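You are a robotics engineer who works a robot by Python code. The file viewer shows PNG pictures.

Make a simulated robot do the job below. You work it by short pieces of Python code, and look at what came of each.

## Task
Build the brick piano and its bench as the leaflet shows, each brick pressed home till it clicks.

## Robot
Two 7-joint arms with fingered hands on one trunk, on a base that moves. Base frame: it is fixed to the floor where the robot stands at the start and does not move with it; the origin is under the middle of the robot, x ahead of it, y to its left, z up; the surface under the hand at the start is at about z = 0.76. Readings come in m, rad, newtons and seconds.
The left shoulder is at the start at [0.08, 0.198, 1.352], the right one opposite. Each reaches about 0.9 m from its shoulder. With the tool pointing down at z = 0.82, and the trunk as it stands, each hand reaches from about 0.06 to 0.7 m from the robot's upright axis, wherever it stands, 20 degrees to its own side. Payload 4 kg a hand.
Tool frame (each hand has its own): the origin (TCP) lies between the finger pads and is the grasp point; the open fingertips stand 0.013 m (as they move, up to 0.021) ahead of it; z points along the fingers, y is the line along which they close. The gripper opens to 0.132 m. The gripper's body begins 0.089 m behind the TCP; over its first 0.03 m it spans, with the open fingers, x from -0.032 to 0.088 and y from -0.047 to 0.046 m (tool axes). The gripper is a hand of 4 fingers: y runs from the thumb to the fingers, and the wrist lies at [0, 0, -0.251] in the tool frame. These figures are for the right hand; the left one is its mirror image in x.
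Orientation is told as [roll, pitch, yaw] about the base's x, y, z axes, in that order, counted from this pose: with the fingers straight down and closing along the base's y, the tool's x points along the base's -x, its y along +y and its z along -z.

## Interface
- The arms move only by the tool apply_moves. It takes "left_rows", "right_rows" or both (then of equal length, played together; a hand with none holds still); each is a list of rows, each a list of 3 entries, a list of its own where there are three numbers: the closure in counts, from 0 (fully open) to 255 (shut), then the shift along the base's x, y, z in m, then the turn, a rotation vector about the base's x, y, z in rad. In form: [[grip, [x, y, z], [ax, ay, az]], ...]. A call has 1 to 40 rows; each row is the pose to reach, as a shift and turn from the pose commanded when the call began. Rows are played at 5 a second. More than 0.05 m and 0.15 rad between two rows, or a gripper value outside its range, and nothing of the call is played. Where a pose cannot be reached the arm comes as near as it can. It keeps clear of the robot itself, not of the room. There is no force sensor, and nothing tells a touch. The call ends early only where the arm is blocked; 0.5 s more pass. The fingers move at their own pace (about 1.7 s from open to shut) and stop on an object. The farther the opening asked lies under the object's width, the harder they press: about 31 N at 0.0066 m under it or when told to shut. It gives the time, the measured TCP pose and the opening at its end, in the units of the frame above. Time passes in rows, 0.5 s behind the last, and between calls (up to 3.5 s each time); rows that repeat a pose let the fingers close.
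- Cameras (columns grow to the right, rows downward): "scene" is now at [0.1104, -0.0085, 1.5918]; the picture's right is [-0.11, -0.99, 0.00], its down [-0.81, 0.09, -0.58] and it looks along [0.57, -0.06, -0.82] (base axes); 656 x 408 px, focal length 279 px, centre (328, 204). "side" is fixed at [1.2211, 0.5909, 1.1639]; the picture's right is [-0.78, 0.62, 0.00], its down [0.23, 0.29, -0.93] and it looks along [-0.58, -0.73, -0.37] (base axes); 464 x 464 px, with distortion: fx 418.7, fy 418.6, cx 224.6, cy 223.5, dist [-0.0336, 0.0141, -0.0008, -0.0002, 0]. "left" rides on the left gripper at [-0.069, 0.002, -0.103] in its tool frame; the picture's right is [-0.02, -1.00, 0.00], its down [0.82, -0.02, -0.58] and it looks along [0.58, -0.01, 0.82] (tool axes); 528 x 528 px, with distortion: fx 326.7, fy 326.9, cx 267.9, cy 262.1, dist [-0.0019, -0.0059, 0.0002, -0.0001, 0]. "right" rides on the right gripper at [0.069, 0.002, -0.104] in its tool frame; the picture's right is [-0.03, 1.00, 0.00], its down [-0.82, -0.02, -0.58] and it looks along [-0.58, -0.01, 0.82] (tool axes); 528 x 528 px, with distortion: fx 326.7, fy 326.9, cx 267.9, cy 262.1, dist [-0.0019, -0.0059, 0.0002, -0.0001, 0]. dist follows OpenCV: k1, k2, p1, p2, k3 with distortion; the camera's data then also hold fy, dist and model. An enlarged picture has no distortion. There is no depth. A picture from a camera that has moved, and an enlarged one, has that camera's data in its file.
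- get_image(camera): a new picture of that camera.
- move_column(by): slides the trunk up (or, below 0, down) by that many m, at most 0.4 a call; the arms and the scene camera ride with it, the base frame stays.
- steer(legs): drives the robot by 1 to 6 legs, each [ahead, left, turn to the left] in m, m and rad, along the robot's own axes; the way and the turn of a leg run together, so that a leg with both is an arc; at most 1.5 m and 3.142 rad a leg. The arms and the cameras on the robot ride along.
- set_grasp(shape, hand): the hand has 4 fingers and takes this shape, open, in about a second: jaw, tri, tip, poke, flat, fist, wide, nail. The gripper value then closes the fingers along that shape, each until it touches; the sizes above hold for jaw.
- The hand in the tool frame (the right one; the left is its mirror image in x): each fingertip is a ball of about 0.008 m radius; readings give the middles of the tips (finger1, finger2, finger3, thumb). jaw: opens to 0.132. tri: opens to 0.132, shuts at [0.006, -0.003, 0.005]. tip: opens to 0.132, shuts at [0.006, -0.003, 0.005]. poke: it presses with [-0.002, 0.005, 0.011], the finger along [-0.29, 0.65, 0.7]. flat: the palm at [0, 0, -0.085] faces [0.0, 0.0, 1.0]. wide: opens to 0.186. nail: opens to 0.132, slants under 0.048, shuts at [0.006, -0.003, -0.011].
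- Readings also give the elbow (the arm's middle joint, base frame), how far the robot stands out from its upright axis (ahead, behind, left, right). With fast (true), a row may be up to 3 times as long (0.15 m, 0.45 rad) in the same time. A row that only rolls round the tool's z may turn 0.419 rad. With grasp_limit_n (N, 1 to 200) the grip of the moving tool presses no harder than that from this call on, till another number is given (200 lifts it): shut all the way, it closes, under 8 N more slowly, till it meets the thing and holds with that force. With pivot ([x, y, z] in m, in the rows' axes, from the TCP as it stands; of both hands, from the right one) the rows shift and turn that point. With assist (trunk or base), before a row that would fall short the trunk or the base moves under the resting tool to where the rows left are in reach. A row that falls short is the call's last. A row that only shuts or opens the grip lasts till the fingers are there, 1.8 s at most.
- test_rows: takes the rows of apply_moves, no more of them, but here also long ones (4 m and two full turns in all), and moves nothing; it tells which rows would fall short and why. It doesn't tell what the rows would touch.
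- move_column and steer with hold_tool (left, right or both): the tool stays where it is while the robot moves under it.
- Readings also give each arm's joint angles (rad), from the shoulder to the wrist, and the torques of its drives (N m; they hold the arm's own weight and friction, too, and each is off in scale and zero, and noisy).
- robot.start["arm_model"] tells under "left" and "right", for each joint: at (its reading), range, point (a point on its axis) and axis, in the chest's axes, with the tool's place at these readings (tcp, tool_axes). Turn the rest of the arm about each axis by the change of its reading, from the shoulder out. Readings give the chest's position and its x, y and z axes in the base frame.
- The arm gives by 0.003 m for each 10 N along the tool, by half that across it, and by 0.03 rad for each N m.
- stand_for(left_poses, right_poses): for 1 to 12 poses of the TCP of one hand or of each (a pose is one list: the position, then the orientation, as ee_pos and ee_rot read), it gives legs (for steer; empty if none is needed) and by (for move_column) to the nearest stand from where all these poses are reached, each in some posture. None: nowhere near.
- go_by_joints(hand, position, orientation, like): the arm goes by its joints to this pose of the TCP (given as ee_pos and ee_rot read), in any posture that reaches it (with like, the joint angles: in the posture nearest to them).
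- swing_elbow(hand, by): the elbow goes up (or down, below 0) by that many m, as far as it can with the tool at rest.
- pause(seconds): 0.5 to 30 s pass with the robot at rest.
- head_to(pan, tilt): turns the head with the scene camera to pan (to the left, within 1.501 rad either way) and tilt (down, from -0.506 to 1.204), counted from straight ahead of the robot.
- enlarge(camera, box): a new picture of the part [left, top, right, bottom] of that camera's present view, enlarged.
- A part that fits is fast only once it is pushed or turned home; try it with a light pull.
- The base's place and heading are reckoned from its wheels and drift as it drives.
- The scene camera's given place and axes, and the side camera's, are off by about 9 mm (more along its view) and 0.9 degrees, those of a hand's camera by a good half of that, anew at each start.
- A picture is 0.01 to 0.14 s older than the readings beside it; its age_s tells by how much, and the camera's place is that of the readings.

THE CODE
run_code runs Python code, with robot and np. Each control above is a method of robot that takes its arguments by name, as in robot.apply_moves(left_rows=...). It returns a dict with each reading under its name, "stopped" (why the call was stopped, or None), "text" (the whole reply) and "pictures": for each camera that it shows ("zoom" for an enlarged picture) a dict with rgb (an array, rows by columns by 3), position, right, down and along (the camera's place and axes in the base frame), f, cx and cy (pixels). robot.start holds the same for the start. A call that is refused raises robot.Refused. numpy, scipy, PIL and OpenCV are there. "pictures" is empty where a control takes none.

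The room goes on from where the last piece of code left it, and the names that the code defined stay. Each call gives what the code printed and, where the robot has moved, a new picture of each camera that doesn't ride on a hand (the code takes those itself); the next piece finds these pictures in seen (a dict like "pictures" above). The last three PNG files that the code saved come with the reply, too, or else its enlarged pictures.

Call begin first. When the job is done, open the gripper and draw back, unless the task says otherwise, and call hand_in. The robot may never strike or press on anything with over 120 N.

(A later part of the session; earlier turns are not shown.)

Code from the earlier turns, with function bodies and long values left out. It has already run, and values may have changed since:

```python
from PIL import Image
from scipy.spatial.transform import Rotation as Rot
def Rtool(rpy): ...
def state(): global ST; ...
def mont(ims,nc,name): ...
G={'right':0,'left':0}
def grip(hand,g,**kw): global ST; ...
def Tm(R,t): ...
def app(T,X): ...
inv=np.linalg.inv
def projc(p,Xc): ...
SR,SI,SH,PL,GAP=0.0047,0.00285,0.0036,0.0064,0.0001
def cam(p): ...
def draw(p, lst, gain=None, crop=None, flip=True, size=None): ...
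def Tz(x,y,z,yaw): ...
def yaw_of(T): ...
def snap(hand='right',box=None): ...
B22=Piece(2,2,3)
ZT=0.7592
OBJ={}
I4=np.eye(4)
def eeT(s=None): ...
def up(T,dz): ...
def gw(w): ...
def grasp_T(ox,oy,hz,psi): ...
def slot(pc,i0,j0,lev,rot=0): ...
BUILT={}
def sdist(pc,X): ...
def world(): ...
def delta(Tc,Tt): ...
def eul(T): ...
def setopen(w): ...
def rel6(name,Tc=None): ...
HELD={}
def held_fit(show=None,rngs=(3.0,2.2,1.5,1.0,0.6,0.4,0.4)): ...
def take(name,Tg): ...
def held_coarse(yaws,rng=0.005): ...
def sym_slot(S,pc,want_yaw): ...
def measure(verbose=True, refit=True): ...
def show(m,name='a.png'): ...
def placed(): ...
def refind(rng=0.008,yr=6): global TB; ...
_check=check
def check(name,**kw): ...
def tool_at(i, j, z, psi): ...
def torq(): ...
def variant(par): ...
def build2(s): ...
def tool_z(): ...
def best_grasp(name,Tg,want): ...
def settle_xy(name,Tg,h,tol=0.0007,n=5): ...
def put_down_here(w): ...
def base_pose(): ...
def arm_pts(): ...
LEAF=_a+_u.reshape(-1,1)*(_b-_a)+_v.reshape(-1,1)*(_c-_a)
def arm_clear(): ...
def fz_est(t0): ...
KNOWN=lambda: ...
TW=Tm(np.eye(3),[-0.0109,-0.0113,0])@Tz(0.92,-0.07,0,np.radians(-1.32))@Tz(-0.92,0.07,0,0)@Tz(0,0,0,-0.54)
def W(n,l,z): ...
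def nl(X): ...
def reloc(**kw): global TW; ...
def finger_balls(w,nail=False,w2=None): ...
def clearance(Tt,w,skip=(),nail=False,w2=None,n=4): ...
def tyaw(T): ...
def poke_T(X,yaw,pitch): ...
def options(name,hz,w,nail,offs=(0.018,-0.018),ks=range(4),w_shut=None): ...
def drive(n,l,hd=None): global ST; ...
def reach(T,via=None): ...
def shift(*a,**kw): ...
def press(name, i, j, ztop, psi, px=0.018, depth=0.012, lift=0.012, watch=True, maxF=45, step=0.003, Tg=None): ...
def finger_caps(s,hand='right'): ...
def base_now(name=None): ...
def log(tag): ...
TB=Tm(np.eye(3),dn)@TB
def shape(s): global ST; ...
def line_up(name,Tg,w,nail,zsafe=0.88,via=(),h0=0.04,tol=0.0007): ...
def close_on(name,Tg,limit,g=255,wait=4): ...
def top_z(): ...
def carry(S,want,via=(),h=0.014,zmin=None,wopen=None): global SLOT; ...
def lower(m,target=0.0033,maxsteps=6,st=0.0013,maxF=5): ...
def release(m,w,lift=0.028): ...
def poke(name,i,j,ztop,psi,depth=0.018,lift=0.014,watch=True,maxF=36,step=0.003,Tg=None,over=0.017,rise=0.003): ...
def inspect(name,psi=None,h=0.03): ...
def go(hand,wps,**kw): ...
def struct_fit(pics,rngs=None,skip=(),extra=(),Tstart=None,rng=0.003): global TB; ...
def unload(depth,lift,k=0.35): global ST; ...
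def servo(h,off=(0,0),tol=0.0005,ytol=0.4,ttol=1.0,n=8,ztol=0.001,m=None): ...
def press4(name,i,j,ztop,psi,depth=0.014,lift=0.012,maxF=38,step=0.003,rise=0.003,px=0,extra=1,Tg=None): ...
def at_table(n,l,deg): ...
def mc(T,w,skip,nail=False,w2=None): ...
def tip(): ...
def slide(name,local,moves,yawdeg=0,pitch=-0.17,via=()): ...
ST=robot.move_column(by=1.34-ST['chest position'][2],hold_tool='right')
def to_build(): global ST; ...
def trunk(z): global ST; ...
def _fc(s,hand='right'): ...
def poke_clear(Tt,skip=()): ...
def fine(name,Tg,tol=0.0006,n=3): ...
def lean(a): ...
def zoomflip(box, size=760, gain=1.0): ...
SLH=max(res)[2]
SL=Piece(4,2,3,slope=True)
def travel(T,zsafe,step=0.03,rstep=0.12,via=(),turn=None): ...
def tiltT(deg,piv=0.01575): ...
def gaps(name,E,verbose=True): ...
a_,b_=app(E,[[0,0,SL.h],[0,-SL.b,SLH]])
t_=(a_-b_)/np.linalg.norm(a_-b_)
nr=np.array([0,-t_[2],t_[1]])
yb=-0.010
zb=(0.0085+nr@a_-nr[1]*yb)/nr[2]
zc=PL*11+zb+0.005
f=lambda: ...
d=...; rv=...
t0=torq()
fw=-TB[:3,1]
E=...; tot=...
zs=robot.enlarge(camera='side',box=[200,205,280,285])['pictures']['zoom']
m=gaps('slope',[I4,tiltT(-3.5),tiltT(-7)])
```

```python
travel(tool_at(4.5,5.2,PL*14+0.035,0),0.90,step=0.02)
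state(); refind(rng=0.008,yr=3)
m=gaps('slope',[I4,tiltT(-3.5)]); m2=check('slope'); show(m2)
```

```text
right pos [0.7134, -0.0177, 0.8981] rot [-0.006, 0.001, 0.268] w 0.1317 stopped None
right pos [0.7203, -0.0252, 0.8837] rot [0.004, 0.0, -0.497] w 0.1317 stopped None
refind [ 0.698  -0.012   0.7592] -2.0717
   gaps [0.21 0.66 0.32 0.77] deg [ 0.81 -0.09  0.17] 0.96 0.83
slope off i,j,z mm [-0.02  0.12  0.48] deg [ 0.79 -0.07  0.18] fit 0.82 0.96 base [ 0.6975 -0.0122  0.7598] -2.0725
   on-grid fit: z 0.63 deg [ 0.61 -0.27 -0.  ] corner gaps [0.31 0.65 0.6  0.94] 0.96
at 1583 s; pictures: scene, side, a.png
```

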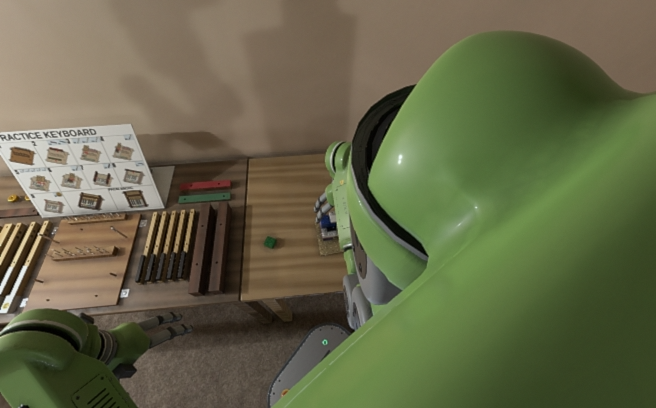

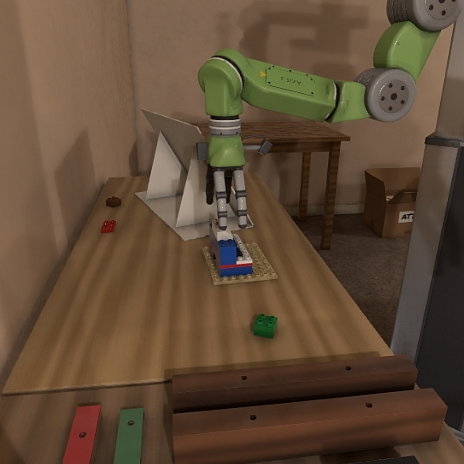

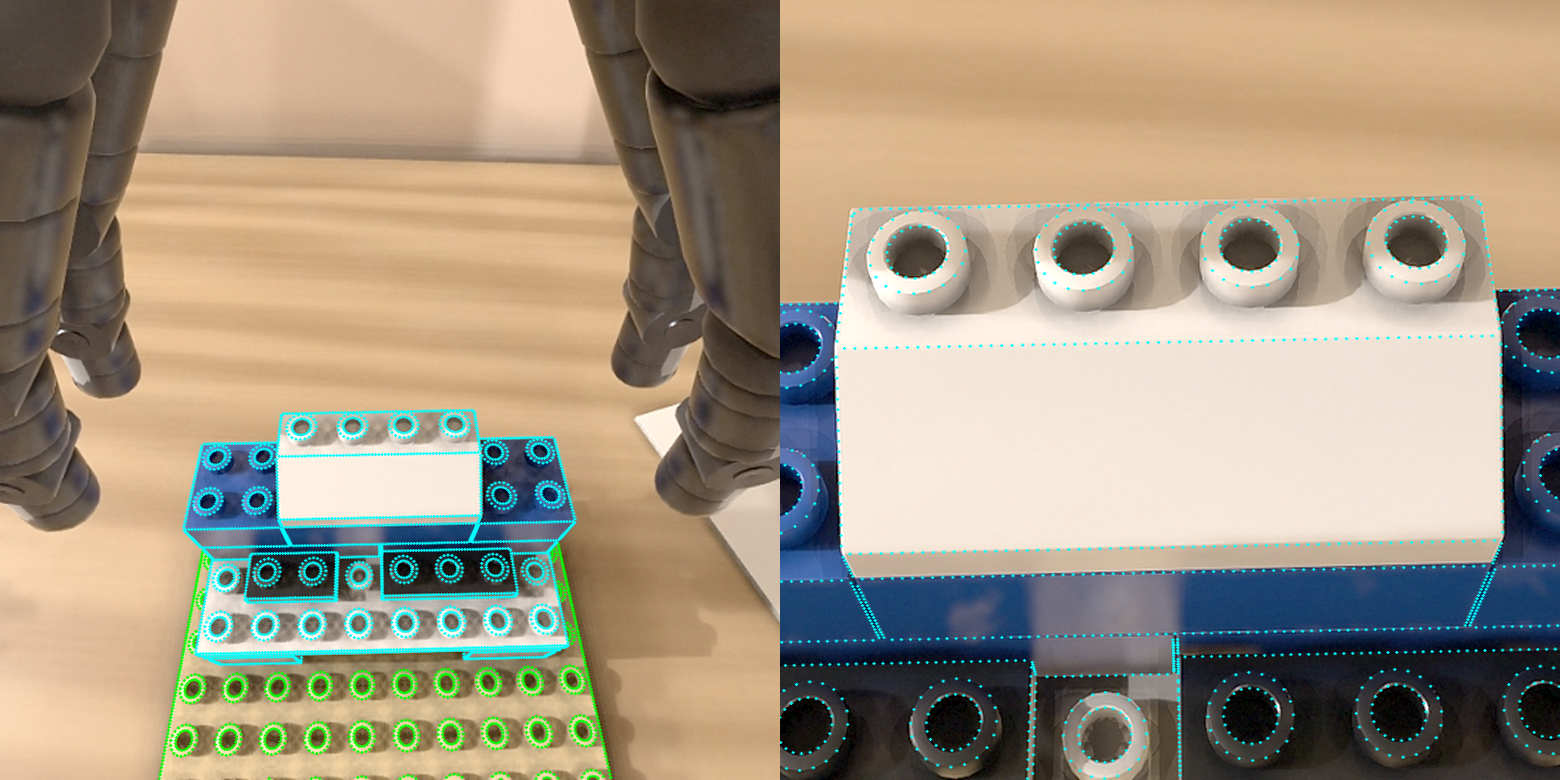

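```python
def press5(name,i,j,ztop,psi,px=0.018,maxF=44,nmax=10,ease=0.1,step=0.003,Es=None):
    f=lambda: tool_at(i,j,ztop+0.018,psi)@Tz(-px,0,0,0); Es=Es or [I4]
    if ST['right_shape']!='jaw' or G['right']!=255:
        if eeT()[2,3]<ZT+ztop+0.04: shift([0,0,ZT+ztop+0.04-eeT()[2,3]],step=0.01)
        shape('jaw'); grip('right',255,grasp_limit_n=200); state()
    T1=f(); T1[2,3]=max(eeT()[2,3],T1[2,3]+0.014); travel(T1,0,step=0.02)
    print('press clearance',clearance(f(),-0.006,skip=[name]))
    shift(*delta(eeT(),up(f(),0.008)),step=0.006)
    for k in range(4):
        m=gaps(name,Es,False); d,rv=delta(m['Tw'],f())
        if np.hypot(*d[:2])<0.0008: break
        shift([d[0]*.8,d[1]*.8,0],hold=2)
    print('left',(d*1000).round(1)); E=m['E']
    t0=torq(); shift([0,0,d[2]+0.003],step=0.002); tot=-0.003; fw=-TW[:3,0]; moved=np.zeros(3)
    for k in range(nmax):
        v=np.array([0,0,-step])+(fw*step*ease if k else 0); shift(v,step=0.0015); moved+=v; tot+=step; F=fz_est(t0)
        print('depth',round(tot*1000),'F',F,'Fn',round(float(np.array(F)@TW[:3,0]),1),'base',nl(TB[:3,3]),end='')
        m=gaps(name,[E]+Es); E=m['E']
        if F[2]>maxF: break
    shift(-moved,step=0.0015); shift([0,0,0.012],step=0.004); refind(rng=0.013,yr=4); print('baseplate',nl(TB[:3,3]),round(np.degrees(yaw_of(TB)-yaw_of(TW))+90,1))
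press5('slope',4.5,5.5+4.0/16,PL*14,0,maxF=42,ease=0.12)
m=inspect('slope')
```

```text
right pos [0.7469, -0.0373, 0.8898] rot [-0.003, 0.0, -0.498] w 0.0002 stopped None
press clearance [('b24a', 17.5), ('b22b', 32.3), ('b22d', 32.3), ('b24b', 36.7)]
left [-0.2  0.5 -8.1]
depth 0 F [-0.3  0.2  1.8] Fn -0.4 base [0.609 0.364]   gaps [0.61 0.72 0.38 0.49] deg [0.21 0.21 0.15] 0.95 0.77
depth 3 F [-3.7  0.7  9.9] Fn -3.5 base [0.607 0.365]   gaps [0.64 0.64 0.44 0.44] deg [-0.    0.18  0.18] 0.95 0.79
depth 6 F [-1.9 -1.9 11.6] Fn -0.6 base [0.607 0.365]   gaps [0.52 0.28 0.55 0.31] deg [-0.45 -0.03  0.12] 0.96 0.8
depth 9 F [-2.2 -1.6 18.4] Fn -1.0 base [0.608 0.364]   gaps [ 0.26 -0.11  0.85  0.47] deg [-0.68 -0.53  0.02] 0.96 0.82
depth 12 F [-4.8  0.6 27.6] Fn -4.4 base [0.608 0.364]   gaps [ 0.13 -0.23  0.8   0.44] deg [-0.66 -0.6  -0.05] 0.95 0.79
depth 15 F [-5.7  1.3 34.3] Fn -5.5 base [0.609 0.365]   gaps [0.48 0.05 0.55 0.12] deg [-0.79 -0.06  0.03] 0.94 0.77
depth 18 F [-5.8  0.5 40.2] Fn -5.1 base [0.609 0.365]   gaps [ 0.18 -0.18  0.61  0.25] deg [-0.65 -0.39 -0.  ] 0.92 0.76
depth 21 F [-7.1  1.3 47.3] Fn -6.7 base [0.608 0.363]   gaps [0.51 0.11 0.44 0.03] deg [-0.73  0.07  0.06] 0.96 0.82
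refind [ 0.6971 -0.0108  0.7592] -2.0752
baseplate [0.608 0.364] 3.8
slope off i,j,z mm [0.   0.05 0.25] deg [-0.27  0.01  0.07] fit 0.85 0.91 base [ 0.6975 -0.0105  0.7596] -2.0705
   on-grid fit: z 0.31 deg [-0.38 -0.05  0.  ] corner gaps [0.39 0.18 0.44 0.23] 0.89
at 1608 s; pictures: scene, side, a.png
```

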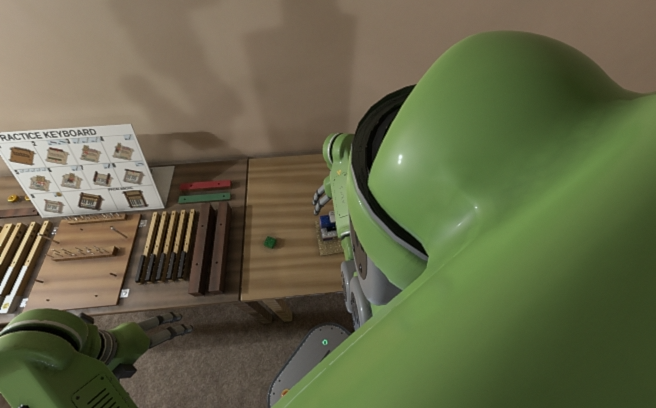

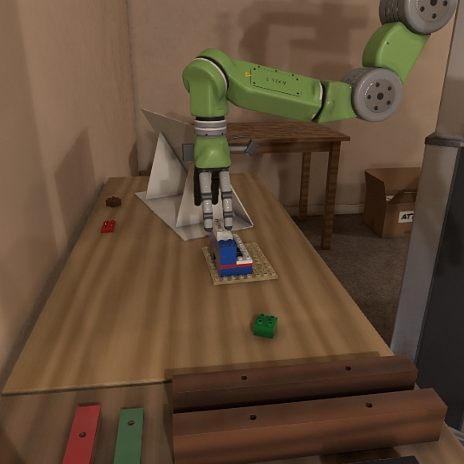

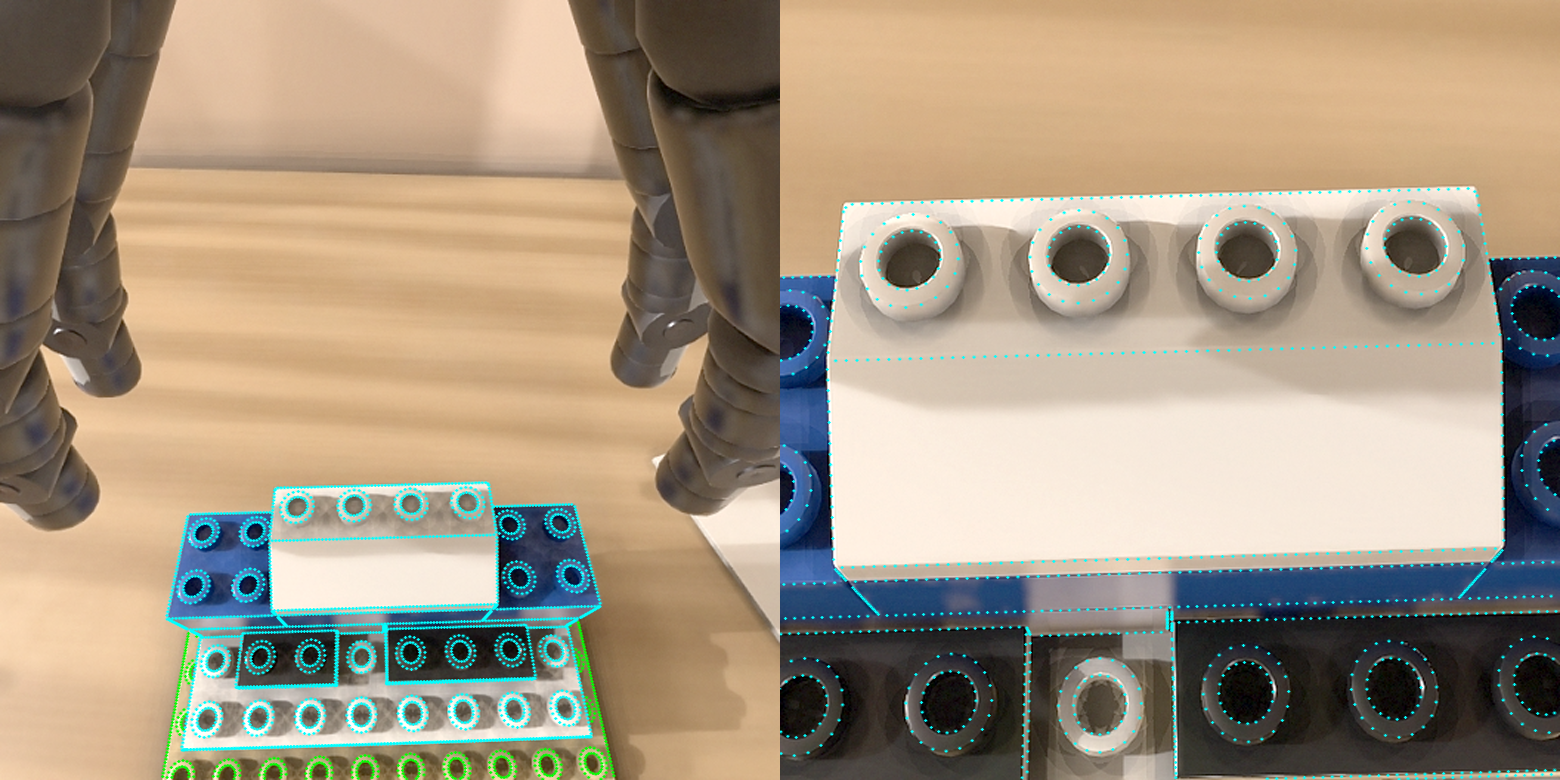

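```python
def look_at(Xb,half=44,size=780,gain=0.75):
    p=snap(); uv=projc(p,app(inv(cam(p))@TB,np.array([Xb])))[0]; u=float(np.clip(uv[0],half,528-half)); v=float(np.clip(uv[1],half,528-half))
    z=robot.enlarge(camera='right',box=[int(u-half),int(v-half),int(u-half)+2*half,int(v-half)+2*half])['pictures']['zoom']
    a=np.asarray(Image.fromarray(z['rgb'][::-1,::-1]).resize((size,size),Image.LANCZOS)).astype(float)
    return (255*(a/max(np.percentile(a,99.5),60)).clip(0,1)**gain).astype(np.uint8)
def BX(i,j,lev): return [(i-4.5)*0.016,(j-3.5)*0.016,(lev+1)*PL]
Tv_=tool_at(4.5,-0.3,0.05,0); print(clearance(Tv_,0.132),reach(Tv_,via=tool_at(4.5,-0.3,0.12,0)))
travel(Tv_,0.885,step=0.02); state(); refind(rng=0.005,yr=2)
m=gaps('slope',[I4]); m2=check('slope')
mont([look_at(BX(3,4.5,10)),look_at(BX(6,4.5,10))],2,'r.png'); Image.fromarray(draw(snap(),[],size=900)).save('s.png')
```

```text
[('white', 21.7), ('red3', 23.7), ('red2', 23.7), ('base', 23.9)] every row is in reach
right pos [0.6418, 0.0165, 0.8098] rot [-0.003, 0.003, -0.502] w 0.131 stopped None
refind [ 0.6975 -0.0105  0.7592] -2.0661
   gaps [0.21 0.1  0.17 0.06] deg [-0.19  0.03  0.06] 0.95 0.79
slope off i,j,z mm [-0.03  0.19  0.13] deg [-0.19  0.03  0.07] fit 0.79 0.95 base [ 0.6977 -0.0106  0.7595] -2.0706
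   on-grid fit: z 0.18 deg [-0.33 -0.01  0.  ] corner gaps [0.27 0.08 0.28 0.1 ] 0.93
at 1611 s; pictures: scene, side, r.png, s.png
```

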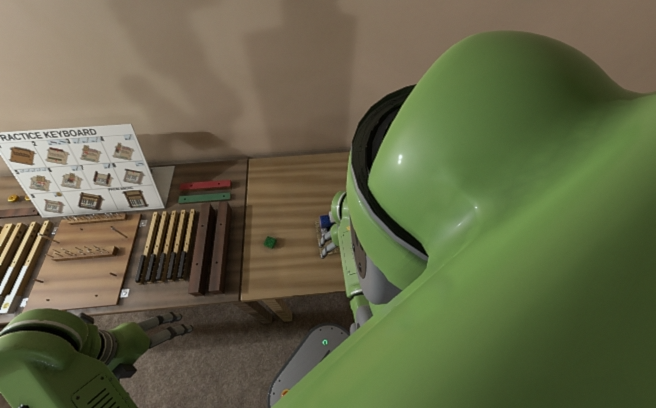

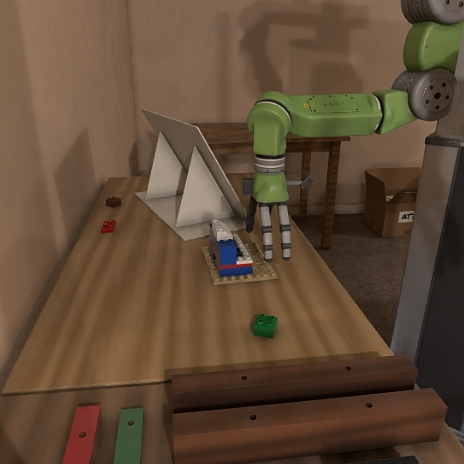

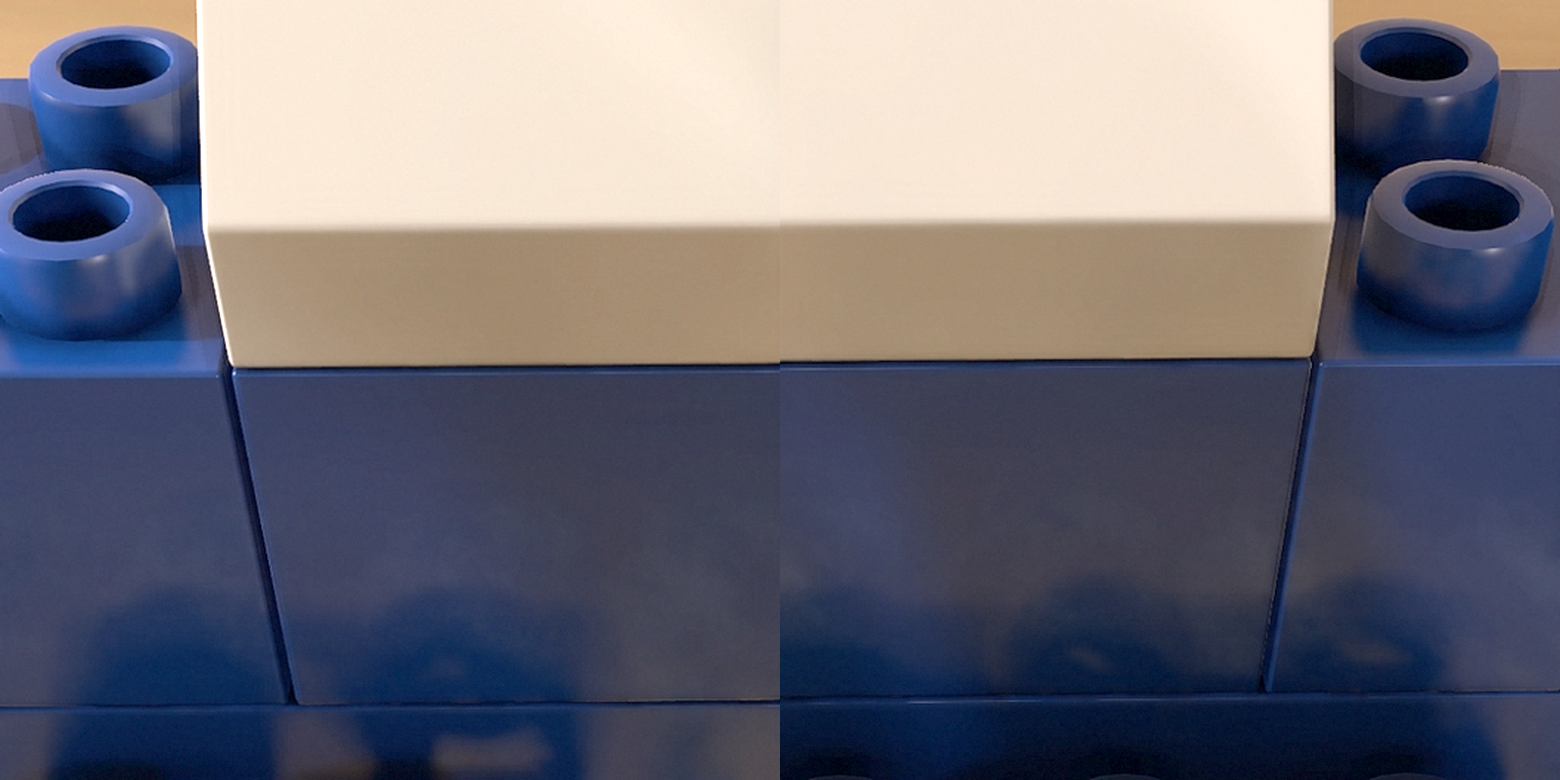

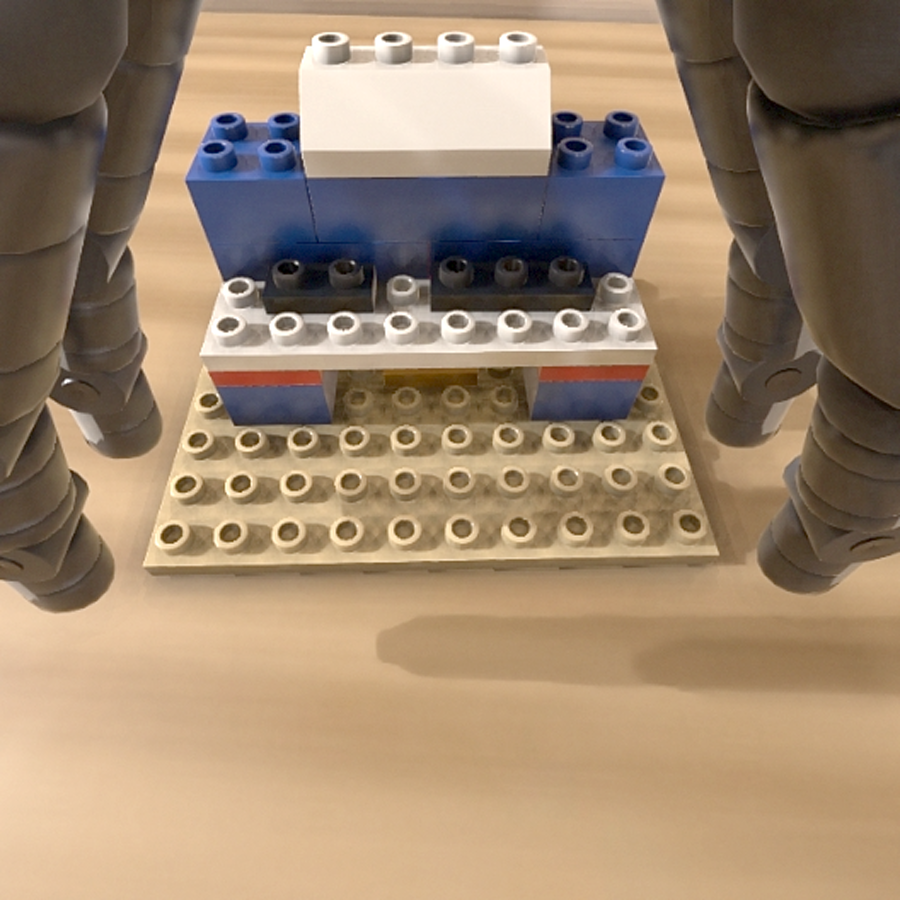

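```python
options('green',0.0205,0.042,False,offs=(0.018,),w_shut=0.0)
c=[grasp_T(0,0,0.0205,k*np.pi/2)@Tz(-0.018,0,0,0) for k in range(4)]
Tg=min(c,key=lambda g:abs(tyaw(OBJ['green'][1]@g)+20)); print(tyaw(OBJ['green'][1]@Tg))
shift([0,0,0.06],step=0.015)
r=line_up('green',Tg,0.042,False,zsafe=0.88)
fine('green',Tg,tol=0.0009)
p=snap(); Image.fromarray(draw(p,[(B22,inv(cam(p))@OBJ['green'][1],(255,255,0))],size=800)).save('r.png')
```

```text
0 0.018 64.2 [('table', 5.2), ('b22b', 110.5), ('b24c', 118.8), ('white', 122.4)] [('table', 5.2), ('b22b', 110.5)]
1 0.018 154.2 [('table', 5.2), ('base', 111.8), ('white', 119.8), ('red3', 121.2)] [('table', 5.2), ('b22b', 126.2)]
2 0.018 -115.8 [('table', 5.2), ('base', 97.4), ('b22b', 105.7), ('b24c', 106.4)] [('table', 5.2), ('base', 106.6)]
3 0.018 -25.8 [('table', 5.2), ('base', 94.4), ('b22b', 99.3), ('b24c', 100.0)] [('table', 5.2), ('base', 109.3)]
-25.8
right pos [0.8266, 0.1814, 0.8367] rot [-0.006, 0.0, -1.022] w 0.131 stopped None
green [0.8179 0.1955 0.7592] 0.5481 {'n': 356, 'inl': 0.94, 'med': 0.048}
green [0.819  0.1944 0.7592] 0.5471 {'n': 355, 'inl': 0.97, 'med': 0.032}
arm axis to leaflet 0.343 seg 3 pts(n,l,z) [[0.324, 0.354, 1.421], [0.33, 0.359, 1.253], [0.381, 0.402, 1.095], [0.616, 0.595, 1.051]]
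clearance [('table', 5.3), ('base', 95.6), ('b22b', 100.5), ('b24c', 101.3)]
green [0.8174 0.1954 0.7591] 0.5475 {'n': 355, 'inl': 0.91, 'med': 0.039}
left [-0.5  0.4 -0.7] [ 7. -0. -1.]
green [0.8176 0.1952 0.7593] 0.5481 {'n': 355, 'inl': 0.73, 'med': 0.088}
at grasp [ 0.6  0.  -0.5]
green [0.8175 0.1951 0.7595] 0.5478 {'n': 355, 'inl': 0.75, 'med': 0.085}
  fine [ 0.35 -0.24 -0.57] [ 0.39 -0.09 -0.05]
at 1624 s; pictures: scene, side, r.png
```

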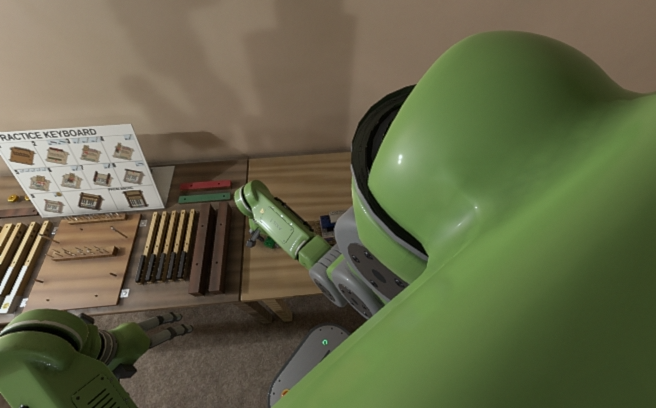

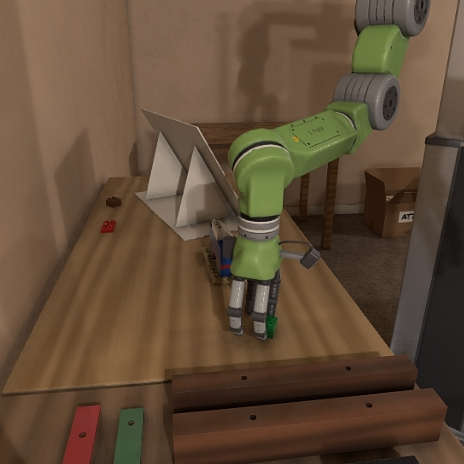

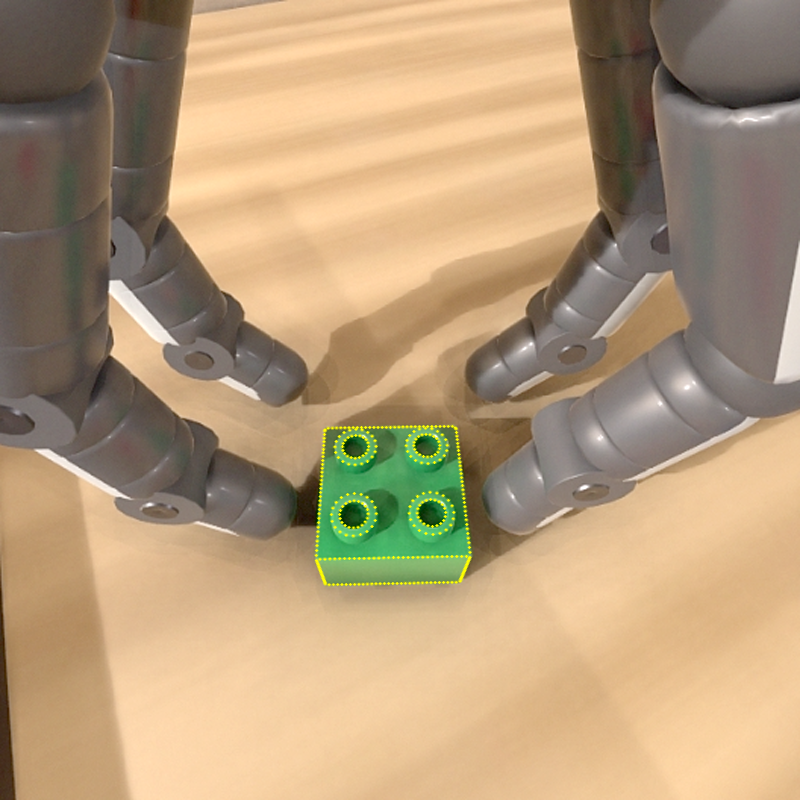

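```python
r=close_on('green',Tg,10,wait=5)
assert abs(inv(HELD['T'])[2,3]-0.0205)<0.003
S=slot(B22,7,5,10)
Tt=TB@sym_slot(S,B22,yaw_of(TW)-np.pi/2)@Tz(0,0,0.0033,0)@inv(HELD['T'])
print(tyaw(Tt),[c for c in clearance(Tt,0.042,skip=['green'],n=30) if c[0] in('leaf','slope')],[c for c in clearance(up(Tt,0.05),0.042,skip=['green'],n=30) if c[0] in('leaf',)])
shift([0,0,0.90-eeT()[2,3]],step=0.02)
m=carry(S,-86,wopen=0.042,h=0.027,zmin=0.90); arm_clear()
```

```text
shut 0.0198 [[0.0179, 0.0206, 0.0048], [-0.018, 0.0052, 0.0043], [-0.0176, -0.0061, 0.0042], [0.0187, -0.0236, 0.0045]]
held: tool in piece mm [  0.88 -17.88  19.88] deg [ -0.85  -0.22 -90.01] {'n': 331, 'inl': 0.97, 'med': 0.029} w 0.0198
held: tool in piece mm [  0.88 -17.87  19.92] deg [ -0.9   -0.23 -90.02] {'n': 331, 'inl': 0.95, 'med': 0.026} w 0.0198
held: tool in piece mm [  0.87 -17.86  19.92] deg [ -0.95  -0.21 -90.03] {'n': 331, 'inl': 0.95, 'med': 0.026} w 0.0198
held: tool in piece mm [  0.87 -17.85  19.94] deg [ -0.96  -0.16 -90.05] {'n': 331, 'inl': 0.95, 'med': 0.025} w 0.0198
held: tool in piece mm [  0.87 -17.85  19.92] deg [ -0.98  -0.17 -90.05] {'n': 331, 'inl': 0.95, 'med': 0.026} w 0.0198
underside over table mm 12.9
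-85.9 [('slope', 12.3), ('leaf', 45.7)] [('leaf', 45.6)]
place yaw -85.9
right pos [0.6939, -0.0872, 0.9206] rot [-0.018, -0.004, -2.071] w 0.0187 stopped None
held: tool in piece mm [ -0.22 -17.71  20.43] deg [  0.3   -0.45 -90.11] {'n': 329, 'inl': 0.91, 'med': 0.032} w 0.0187
refind [ 0.6957 -0.0106  0.7592] -2.0706
off i,j,z mm [ 3.35 -0.16 70.9 ] deg [-1.36  0.31  0.  ] fit 0.75 0.9 base [ 0.6961 -0.0109  0.7599] -2.0706 tcp-in-piece [ -0.2 -17.7  20.4]
clearance held [('slope', 8.7), ('b22d', 9.7), ('b24a', 16.0), ('b24b', 25.2)] open [('slope', 12.6), ('b22d', 14.9), ('b24a', 20.0), ('b24b', 28.9)]
off i,j,z mm [-1.14  0.01 27.05] deg [0.66 0.14 0.13] fit 0.79 0.92 base [ 0.6972 -0.0106  0.7601] -2.0712 tcp-in-piece [  0.2 -17.7  20.3]
arm axis to leaflet 0.108 seg 6 pts(n,l,z) [[0.323, 0.354, 1.42], [0.29, 0.359, 1.255], [0.342, 0.351, 1.092], [0.644, 0.304, 1.129]]
at 1641 s; pictures: scene, side, a.png
```

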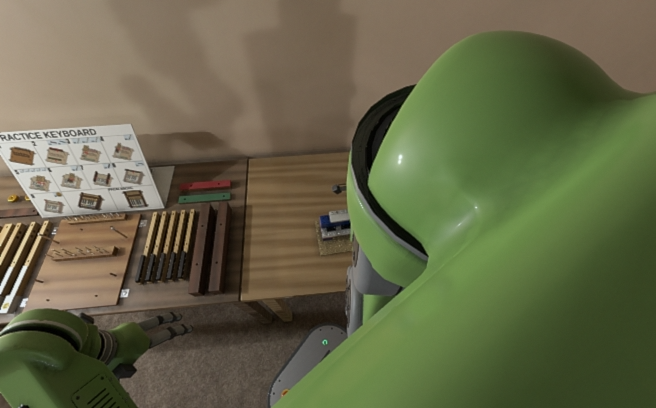

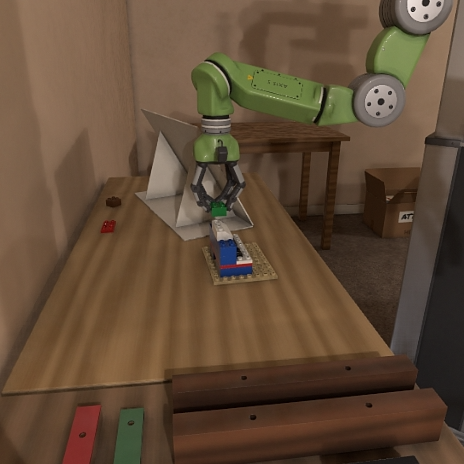

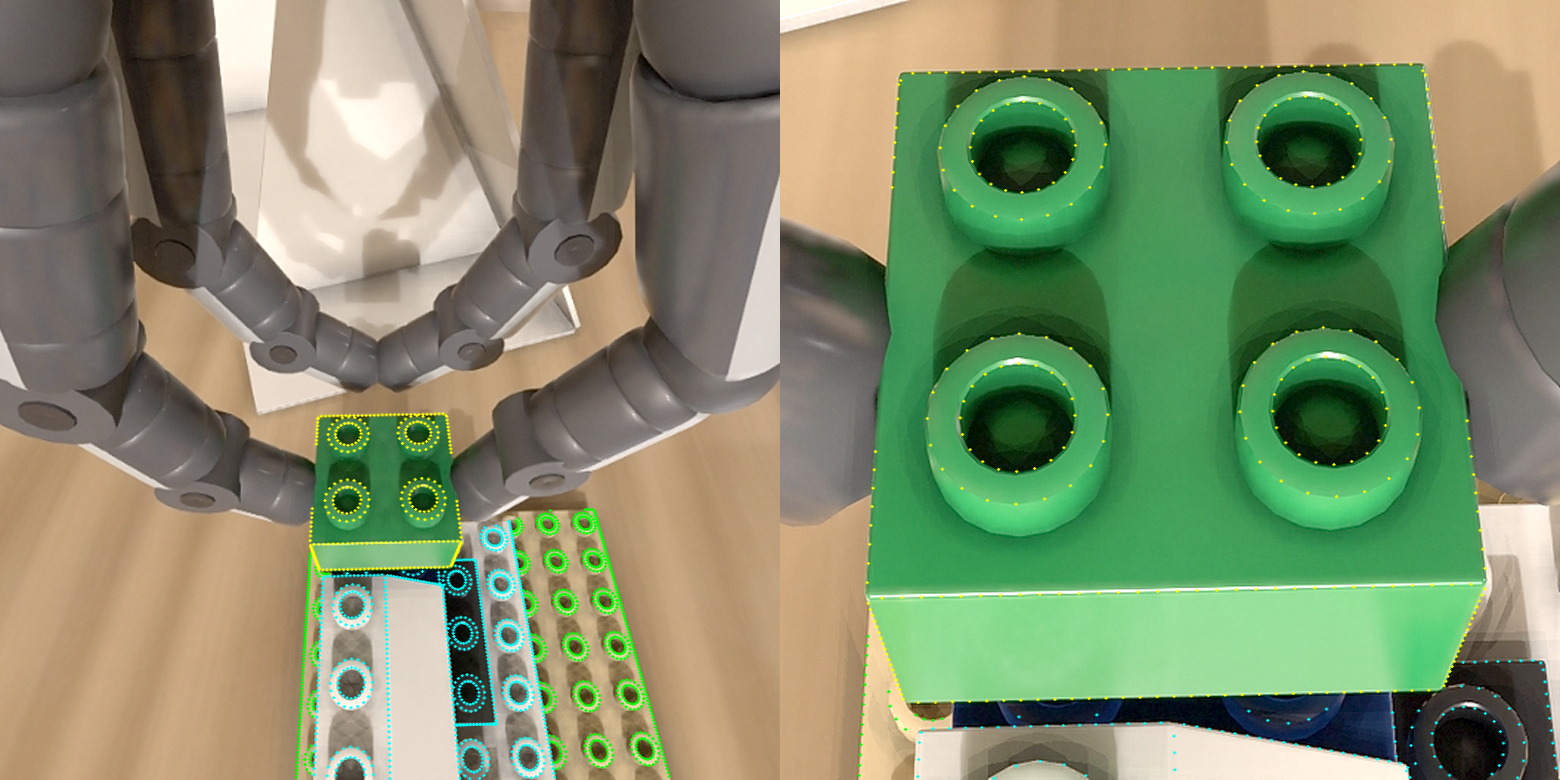

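```python
m=servo(0.024,off=(0.0022,0),m=m,tol=0.0008,ytol=0.5,ttol=1.0)
m=servo(0.0064,off=(0.0018,0),m=m,tol=0.0008,ytol=0.5,ttol=1.0)
m=servo(0.0058,off=(0.0003,0),m=m,tol=0.0004,ytol=0.4,ttol=1.0)
m=lower(m,maxF=10,target=0.0034)
show(m)
```

```text
off i,j,z mm [ 1.76 -0.52 23.83] deg [0.63 0.23 0.07] fit 0.79 0.9 base [ 0.6968 -0.0119  0.7606] -2.0718 tcp-in-piece [  0.2 -17.7  20.3]
off i,j,z mm [ 1.15 -0.29  6.73] deg [0.73 0.07 0.15] fit 0.8 0.91 base [ 0.6963 -0.0096  0.7592] -2.0708 tcp-in-piece [  0.2 -17.7  20.2]
off i,j,z mm [0.95 0.27 5.74] deg [0.7  0.06 0.15] fit 0.82 0.92 base [ 0.6974 -0.0115  0.7602] -2.0699 tcp-in-piece [  0.2 -17.7  20.3]
off i,j,z mm [0.9  0.07 5.67] deg [0.75 0.06 0.16] fit 0.82 0.92 base [ 0.6976 -0.0116  0.7603] -2.0701 tcp-in-piece [  0.2 -17.7  20.3]
off i,j,z mm [0.91 0.04 5.67] deg [0.74 0.05 0.14] fit 0.82 0.92 base [ 0.6976 -0.0117  0.7604] -2.0699 tcp-in-piece [  0.2 -17.7  20.3]
off i,j,z mm [0.91 0.05 5.66] deg [0.74 0.06 0.14] fit 0.82 0.92 base [ 0.6976 -0.0117  0.7604] -2.0699 tcp-in-piece [  0.2 -17.7  20.3]
off i,j,z mm [-0.23  0.17  4.97] deg [ 0.8  -0.16  0.17] fit 0.82 0.9 base [ 0.697  -0.0101  0.7594] -2.07 tcp-in-piece [  0.2 -17.7  20.2]
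off i,j,z mm [ 0.34 -0.01  5.52] deg [0.77 0.02 0.17] fit 0.82 0.91 base [ 0.6965 -0.0103  0.7609] -2.0707 tcp-in-piece [  0.2 -17.7  20.2]
off i,j,z mm [-0.15 -0.1   4.92] deg [0.82 0.02 0.14] fit 0.8 0.9 base [ 0.6965 -0.0101  0.7606] -2.0691 tcp-in-piece [  0.2 -17.7  20.2]
   cmd 1.3 F [-0.4  1.3  1.7]
off i,j,z mm [-0.21 -0.1   4.02] deg [ 0.84 -0.17  0.18] fit 0.82 0.92 base [ 0.6961 -0.0098  0.7595] -2.0711 tcp-in-piece [  0.2 -17.6  20.1]
   cmd 2.6 F [-1.6  2.2  3.7]
off i,j,z mm [0.14 0.07 3.37] deg [0.81 0.1  0.16] fit 0.82 0.91 base [ 0.6958 -0.0092  0.7601] -2.0728 tcp-in-piece [  0.2 -17.7  20.1]
   cmd 3.9 F [-2.   2.7  5.6]
at 1650 s; pictures: scene, side, a.png
```

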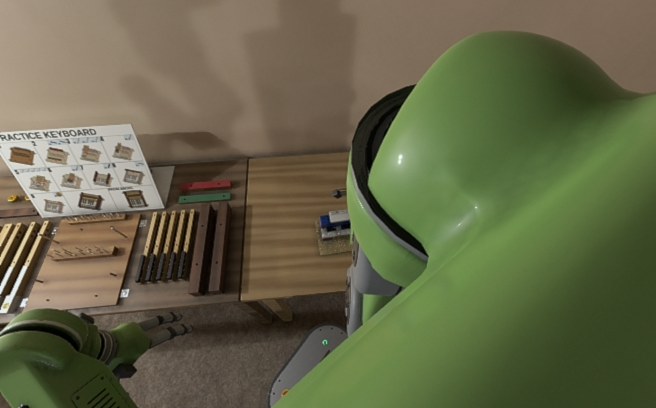

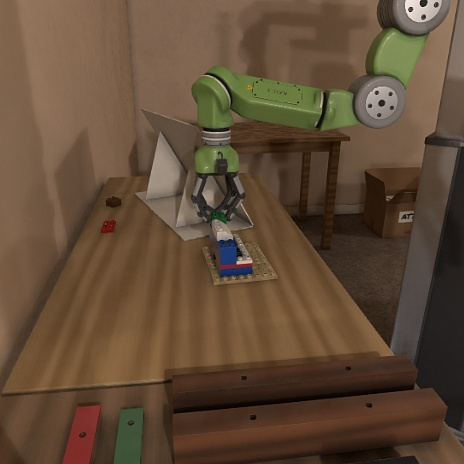

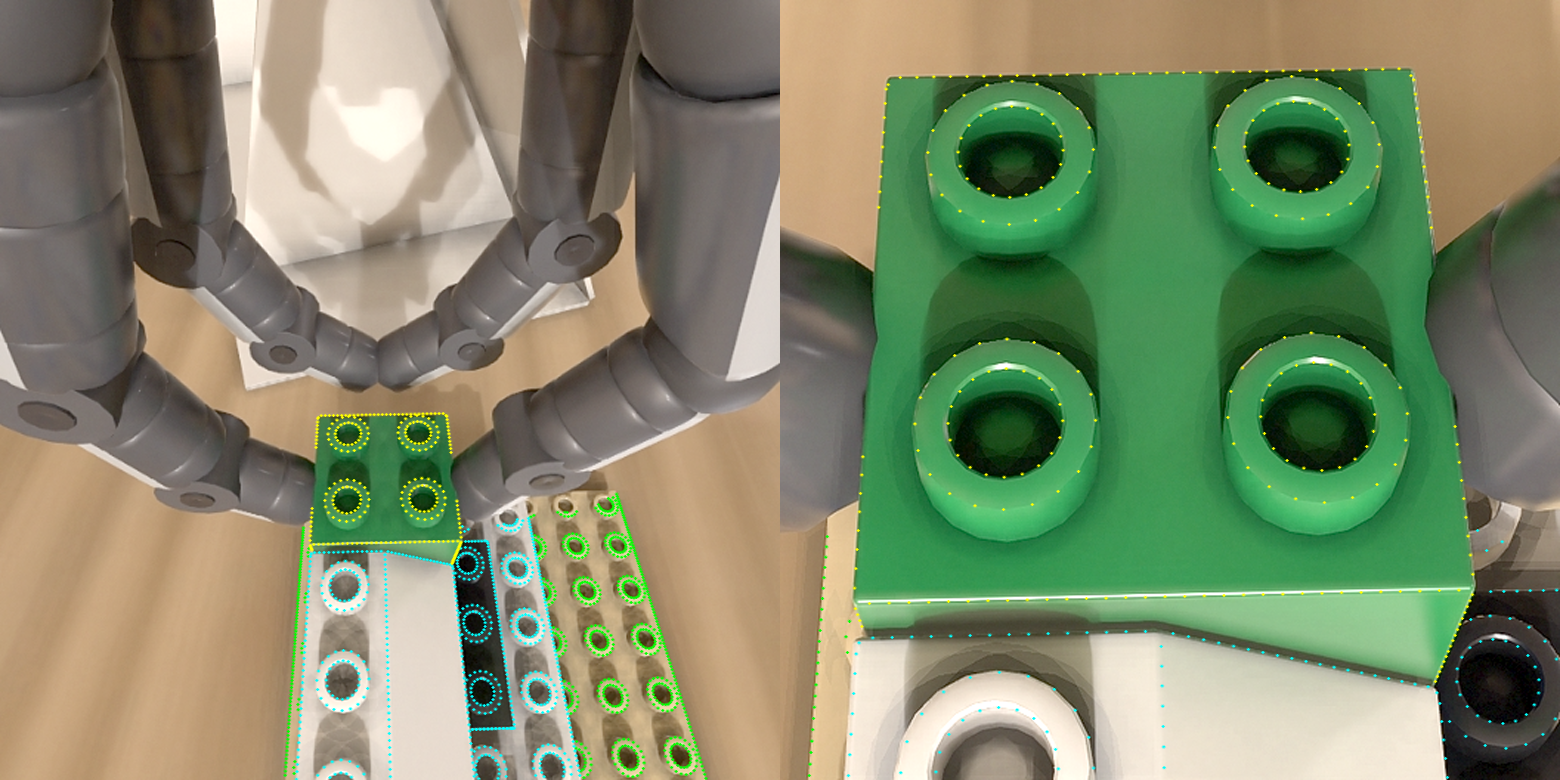

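```python
r=release(m,0.042)
press4('green',7.5,5.5,PL*14,-np.pi/2,depth=0.018,maxF=30,px=0.018,Tg=Tz(0,0,0.002,0))
m=inspect('green')
```

```text
refind [ 0.6968 -0.0102  0.7592] -2.0684
green off i,j,z mm [0.11 0.1  3.26] deg [ 0.28 -0.08  0.14] fit 0.78 0.91 base [ 0.6969 -0.0104  0.7591] -2.0737
   on-grid fit: z 3.38 deg [ 0.08 -0.01  0.  ] corner gaps [3.35 3.4  3.36 3.4 ] 0.9
right pos [0.691, -0.0825, 0.8895] rot [-0.002, -0.003, -2.079] w 0.0 stopped None
press clearance [('slope', 13.2), ('b22d', 19.5), ('b24a', 25.2), ('b24b', 38.7)]
press at 7.5 5.5 left [-0.2  0.6 -7.3] 0.79
   depth 0 F [1.2 1.1 4.8] tcp over top 21.2
   on-grid fit: z 3.14 deg [0.26 1.09 0.  ] corner gaps [3.37 3.51 2.77 2.92] 0.82
   depth 3 F [2.3 1.  9.3] tcp over top 20.8
   on-grid fit: z 2.76 deg [0.31 1.75 0.  ] corner gaps [3.15 3.32 2.19 2.36] 0.88
   depth 6 F [ 3.6 -1.4 10.7] tcp over top 20.0
   on-grid fit: z 1.56 deg [-0.98  5.12 -0.  ] corner gaps [ 3.23  2.7   0.42 -0.12] 0.74
   depth 9 F [ 2.7 -1.9 13.6] tcp over top 18.5
   on-grid fit: z 0.87 deg [-0.28  3.25 -0.  ] corner gaps [ 1.84  1.69  0.06 -0.09] 0.75
   depth 12 F [-0.2  0.  20.8] tcp over top 17.1
   on-grid fit: z -0.07 deg [-0.2   0.14  0.  ] corner gaps [ 0.03 -0.08 -0.05 -0.16] 0.8
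   depth 15 F [ 0.7  0.3 25.1] tcp over top 16.5
   on-grid fit: z -0.01 deg [-0.24  0.1   0.  ] corner gaps [ 0.09 -0.05  0.03 -0.1 ] 0.82
refind [ 0.6941 -0.0101  0.7592] -2.0798
baseplate n,l [0.605 0.363] 3.6
green off i,j,z mm [ 0.01  0.05 -0.07] deg [-0.04 -0.11  0.26] fit 0.77 0.95 base [ 0.6952 -0.0111  0.7599] -2.0737
   on-grid fit: z -0.04 deg [-0.12  0.18 -0.  ] corner gaps [ 0.05 -0.02 -0.05 -0.12] 0.94
at 1672 s; pictures: scene, side, a.png
```

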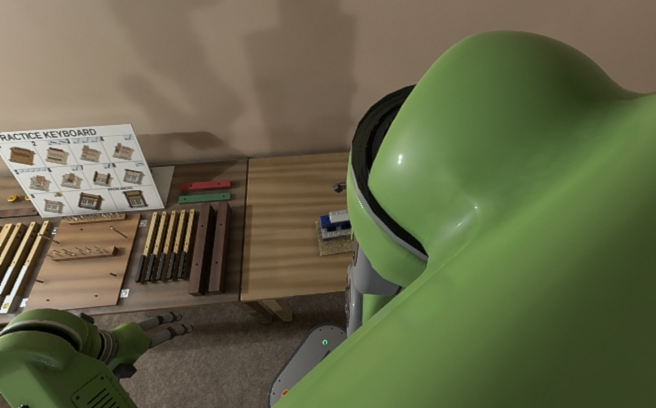

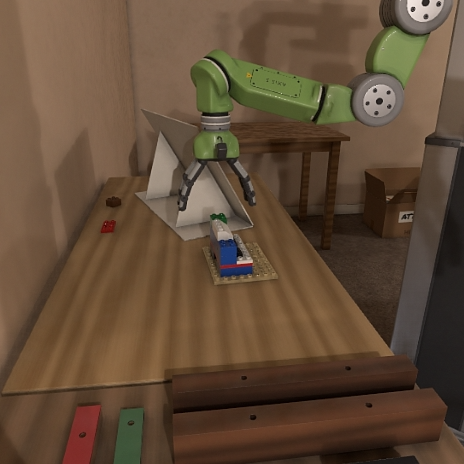

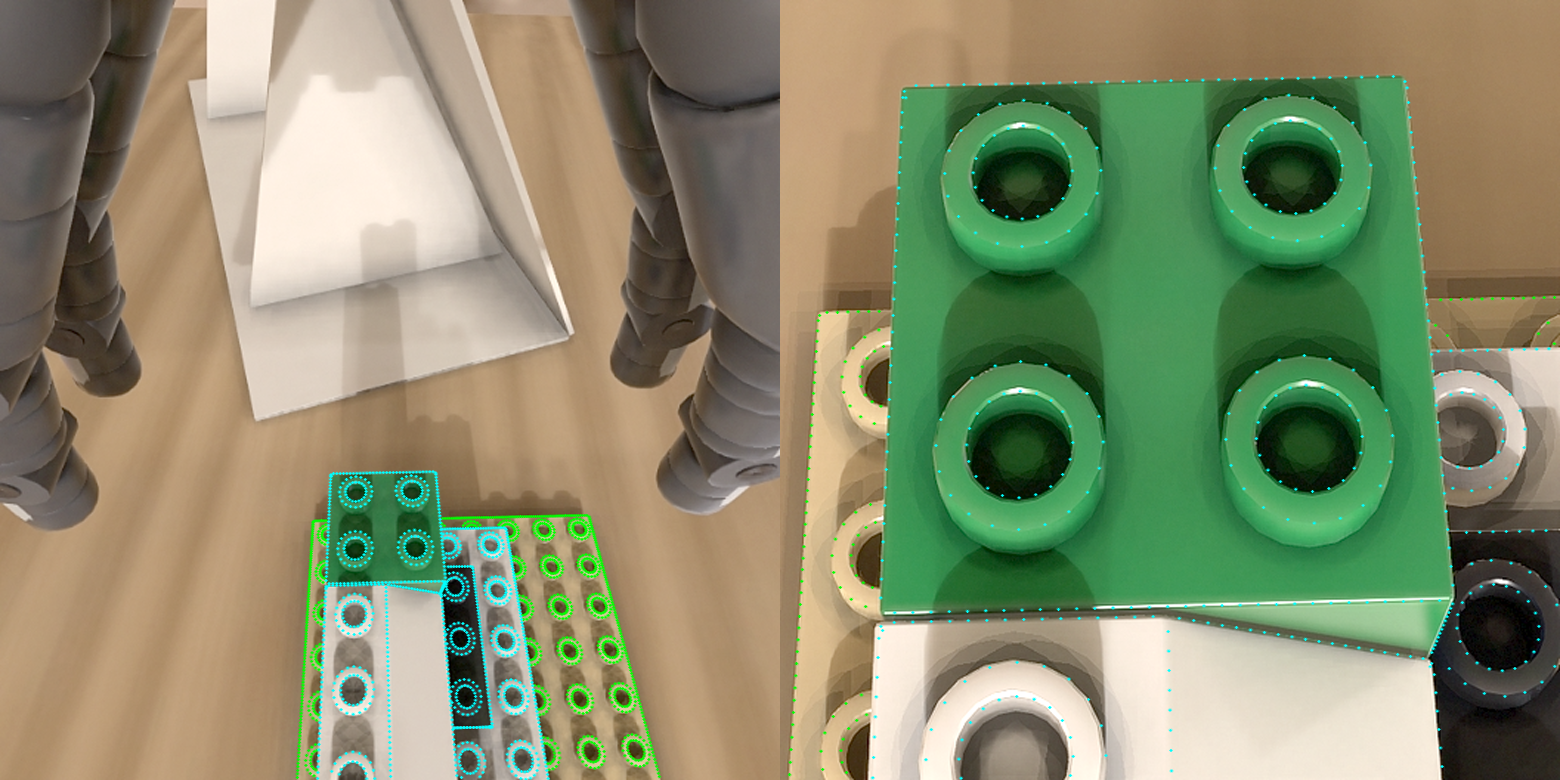

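```python
print(LEAF.shape,[ (nl(LEAF[k]),round(LEAF[k,2],3)) for k in (app(inv(TW),LEAF)[:,0].argmax(),app(inv(TW),LEAF)[:,0].argmin(),app(inv(TW),LEAF)[:,1].argmax(),app(inv(TW),LEAF)[:,1].argmin(),LEAF[:,2].argmax())])
for k in ('brown','red1'): print(k,nl(OBJ[k][1][:3,3]),np.degrees(yaw_of(OBJ[k][1])-yaw_of(TW)))
travel(Tm(eeT()[:3,:3],W(0.645,0.37,0.92)),0.92,step=0.02)
travel(Tm(Rtool([0,0,yaw_of(TW)]),W(0.635,0.43,0.92)),0.92,step=0.02); setopen(0.07); arm_clear()
p=snap(); Image.fromarray(draw(p,[(pc_,inv(cam(p))@T_,(255,255,0)) for k,(pc_,T_) in world().items() if k in OBJ],size=800)).save('r.png')
print([ (k,v) for k,v in ST.items() if 'stand' in k or 'out' in k])
```

```text
(600, 3) [(array([ 0.819, -0.176]), np.float64(1.027)), (array([0.534, 0.16 ]), np.float64(0.76)), (array([0.678, 0.2  ]), np.float64(1.029)), (array([ 0.676, -0.217]), np.float64(0.758)), (array([0.678, 0.2  ]), np.float64(1.029))]
brown [ 0.912 -0.056] 47.93926202559731
red1 [0.904 0.123] 90.13542205798589
right pos [0.7303, -0.0256, 0.9193] rot [-0.001, 0.0, -2.074] w 0.1305 stopped None
right pos [0.7584, 0.0278, 0.9203] rot [0.002, -0.004, -0.57] w 0.1305 stopped None
arm axis to leaflet 0.235 seg 6 pts(n,l,z) [[0.323, 0.354, 1.42], [0.27, 0.341, 1.261], [0.344, 0.359, 1.108], [0.635, 0.431, 1.174]]
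[('stands out', [0.461, 0.275, 0.284, 0.441])]
at 1681 s; pictures: scene, side, r.png
```

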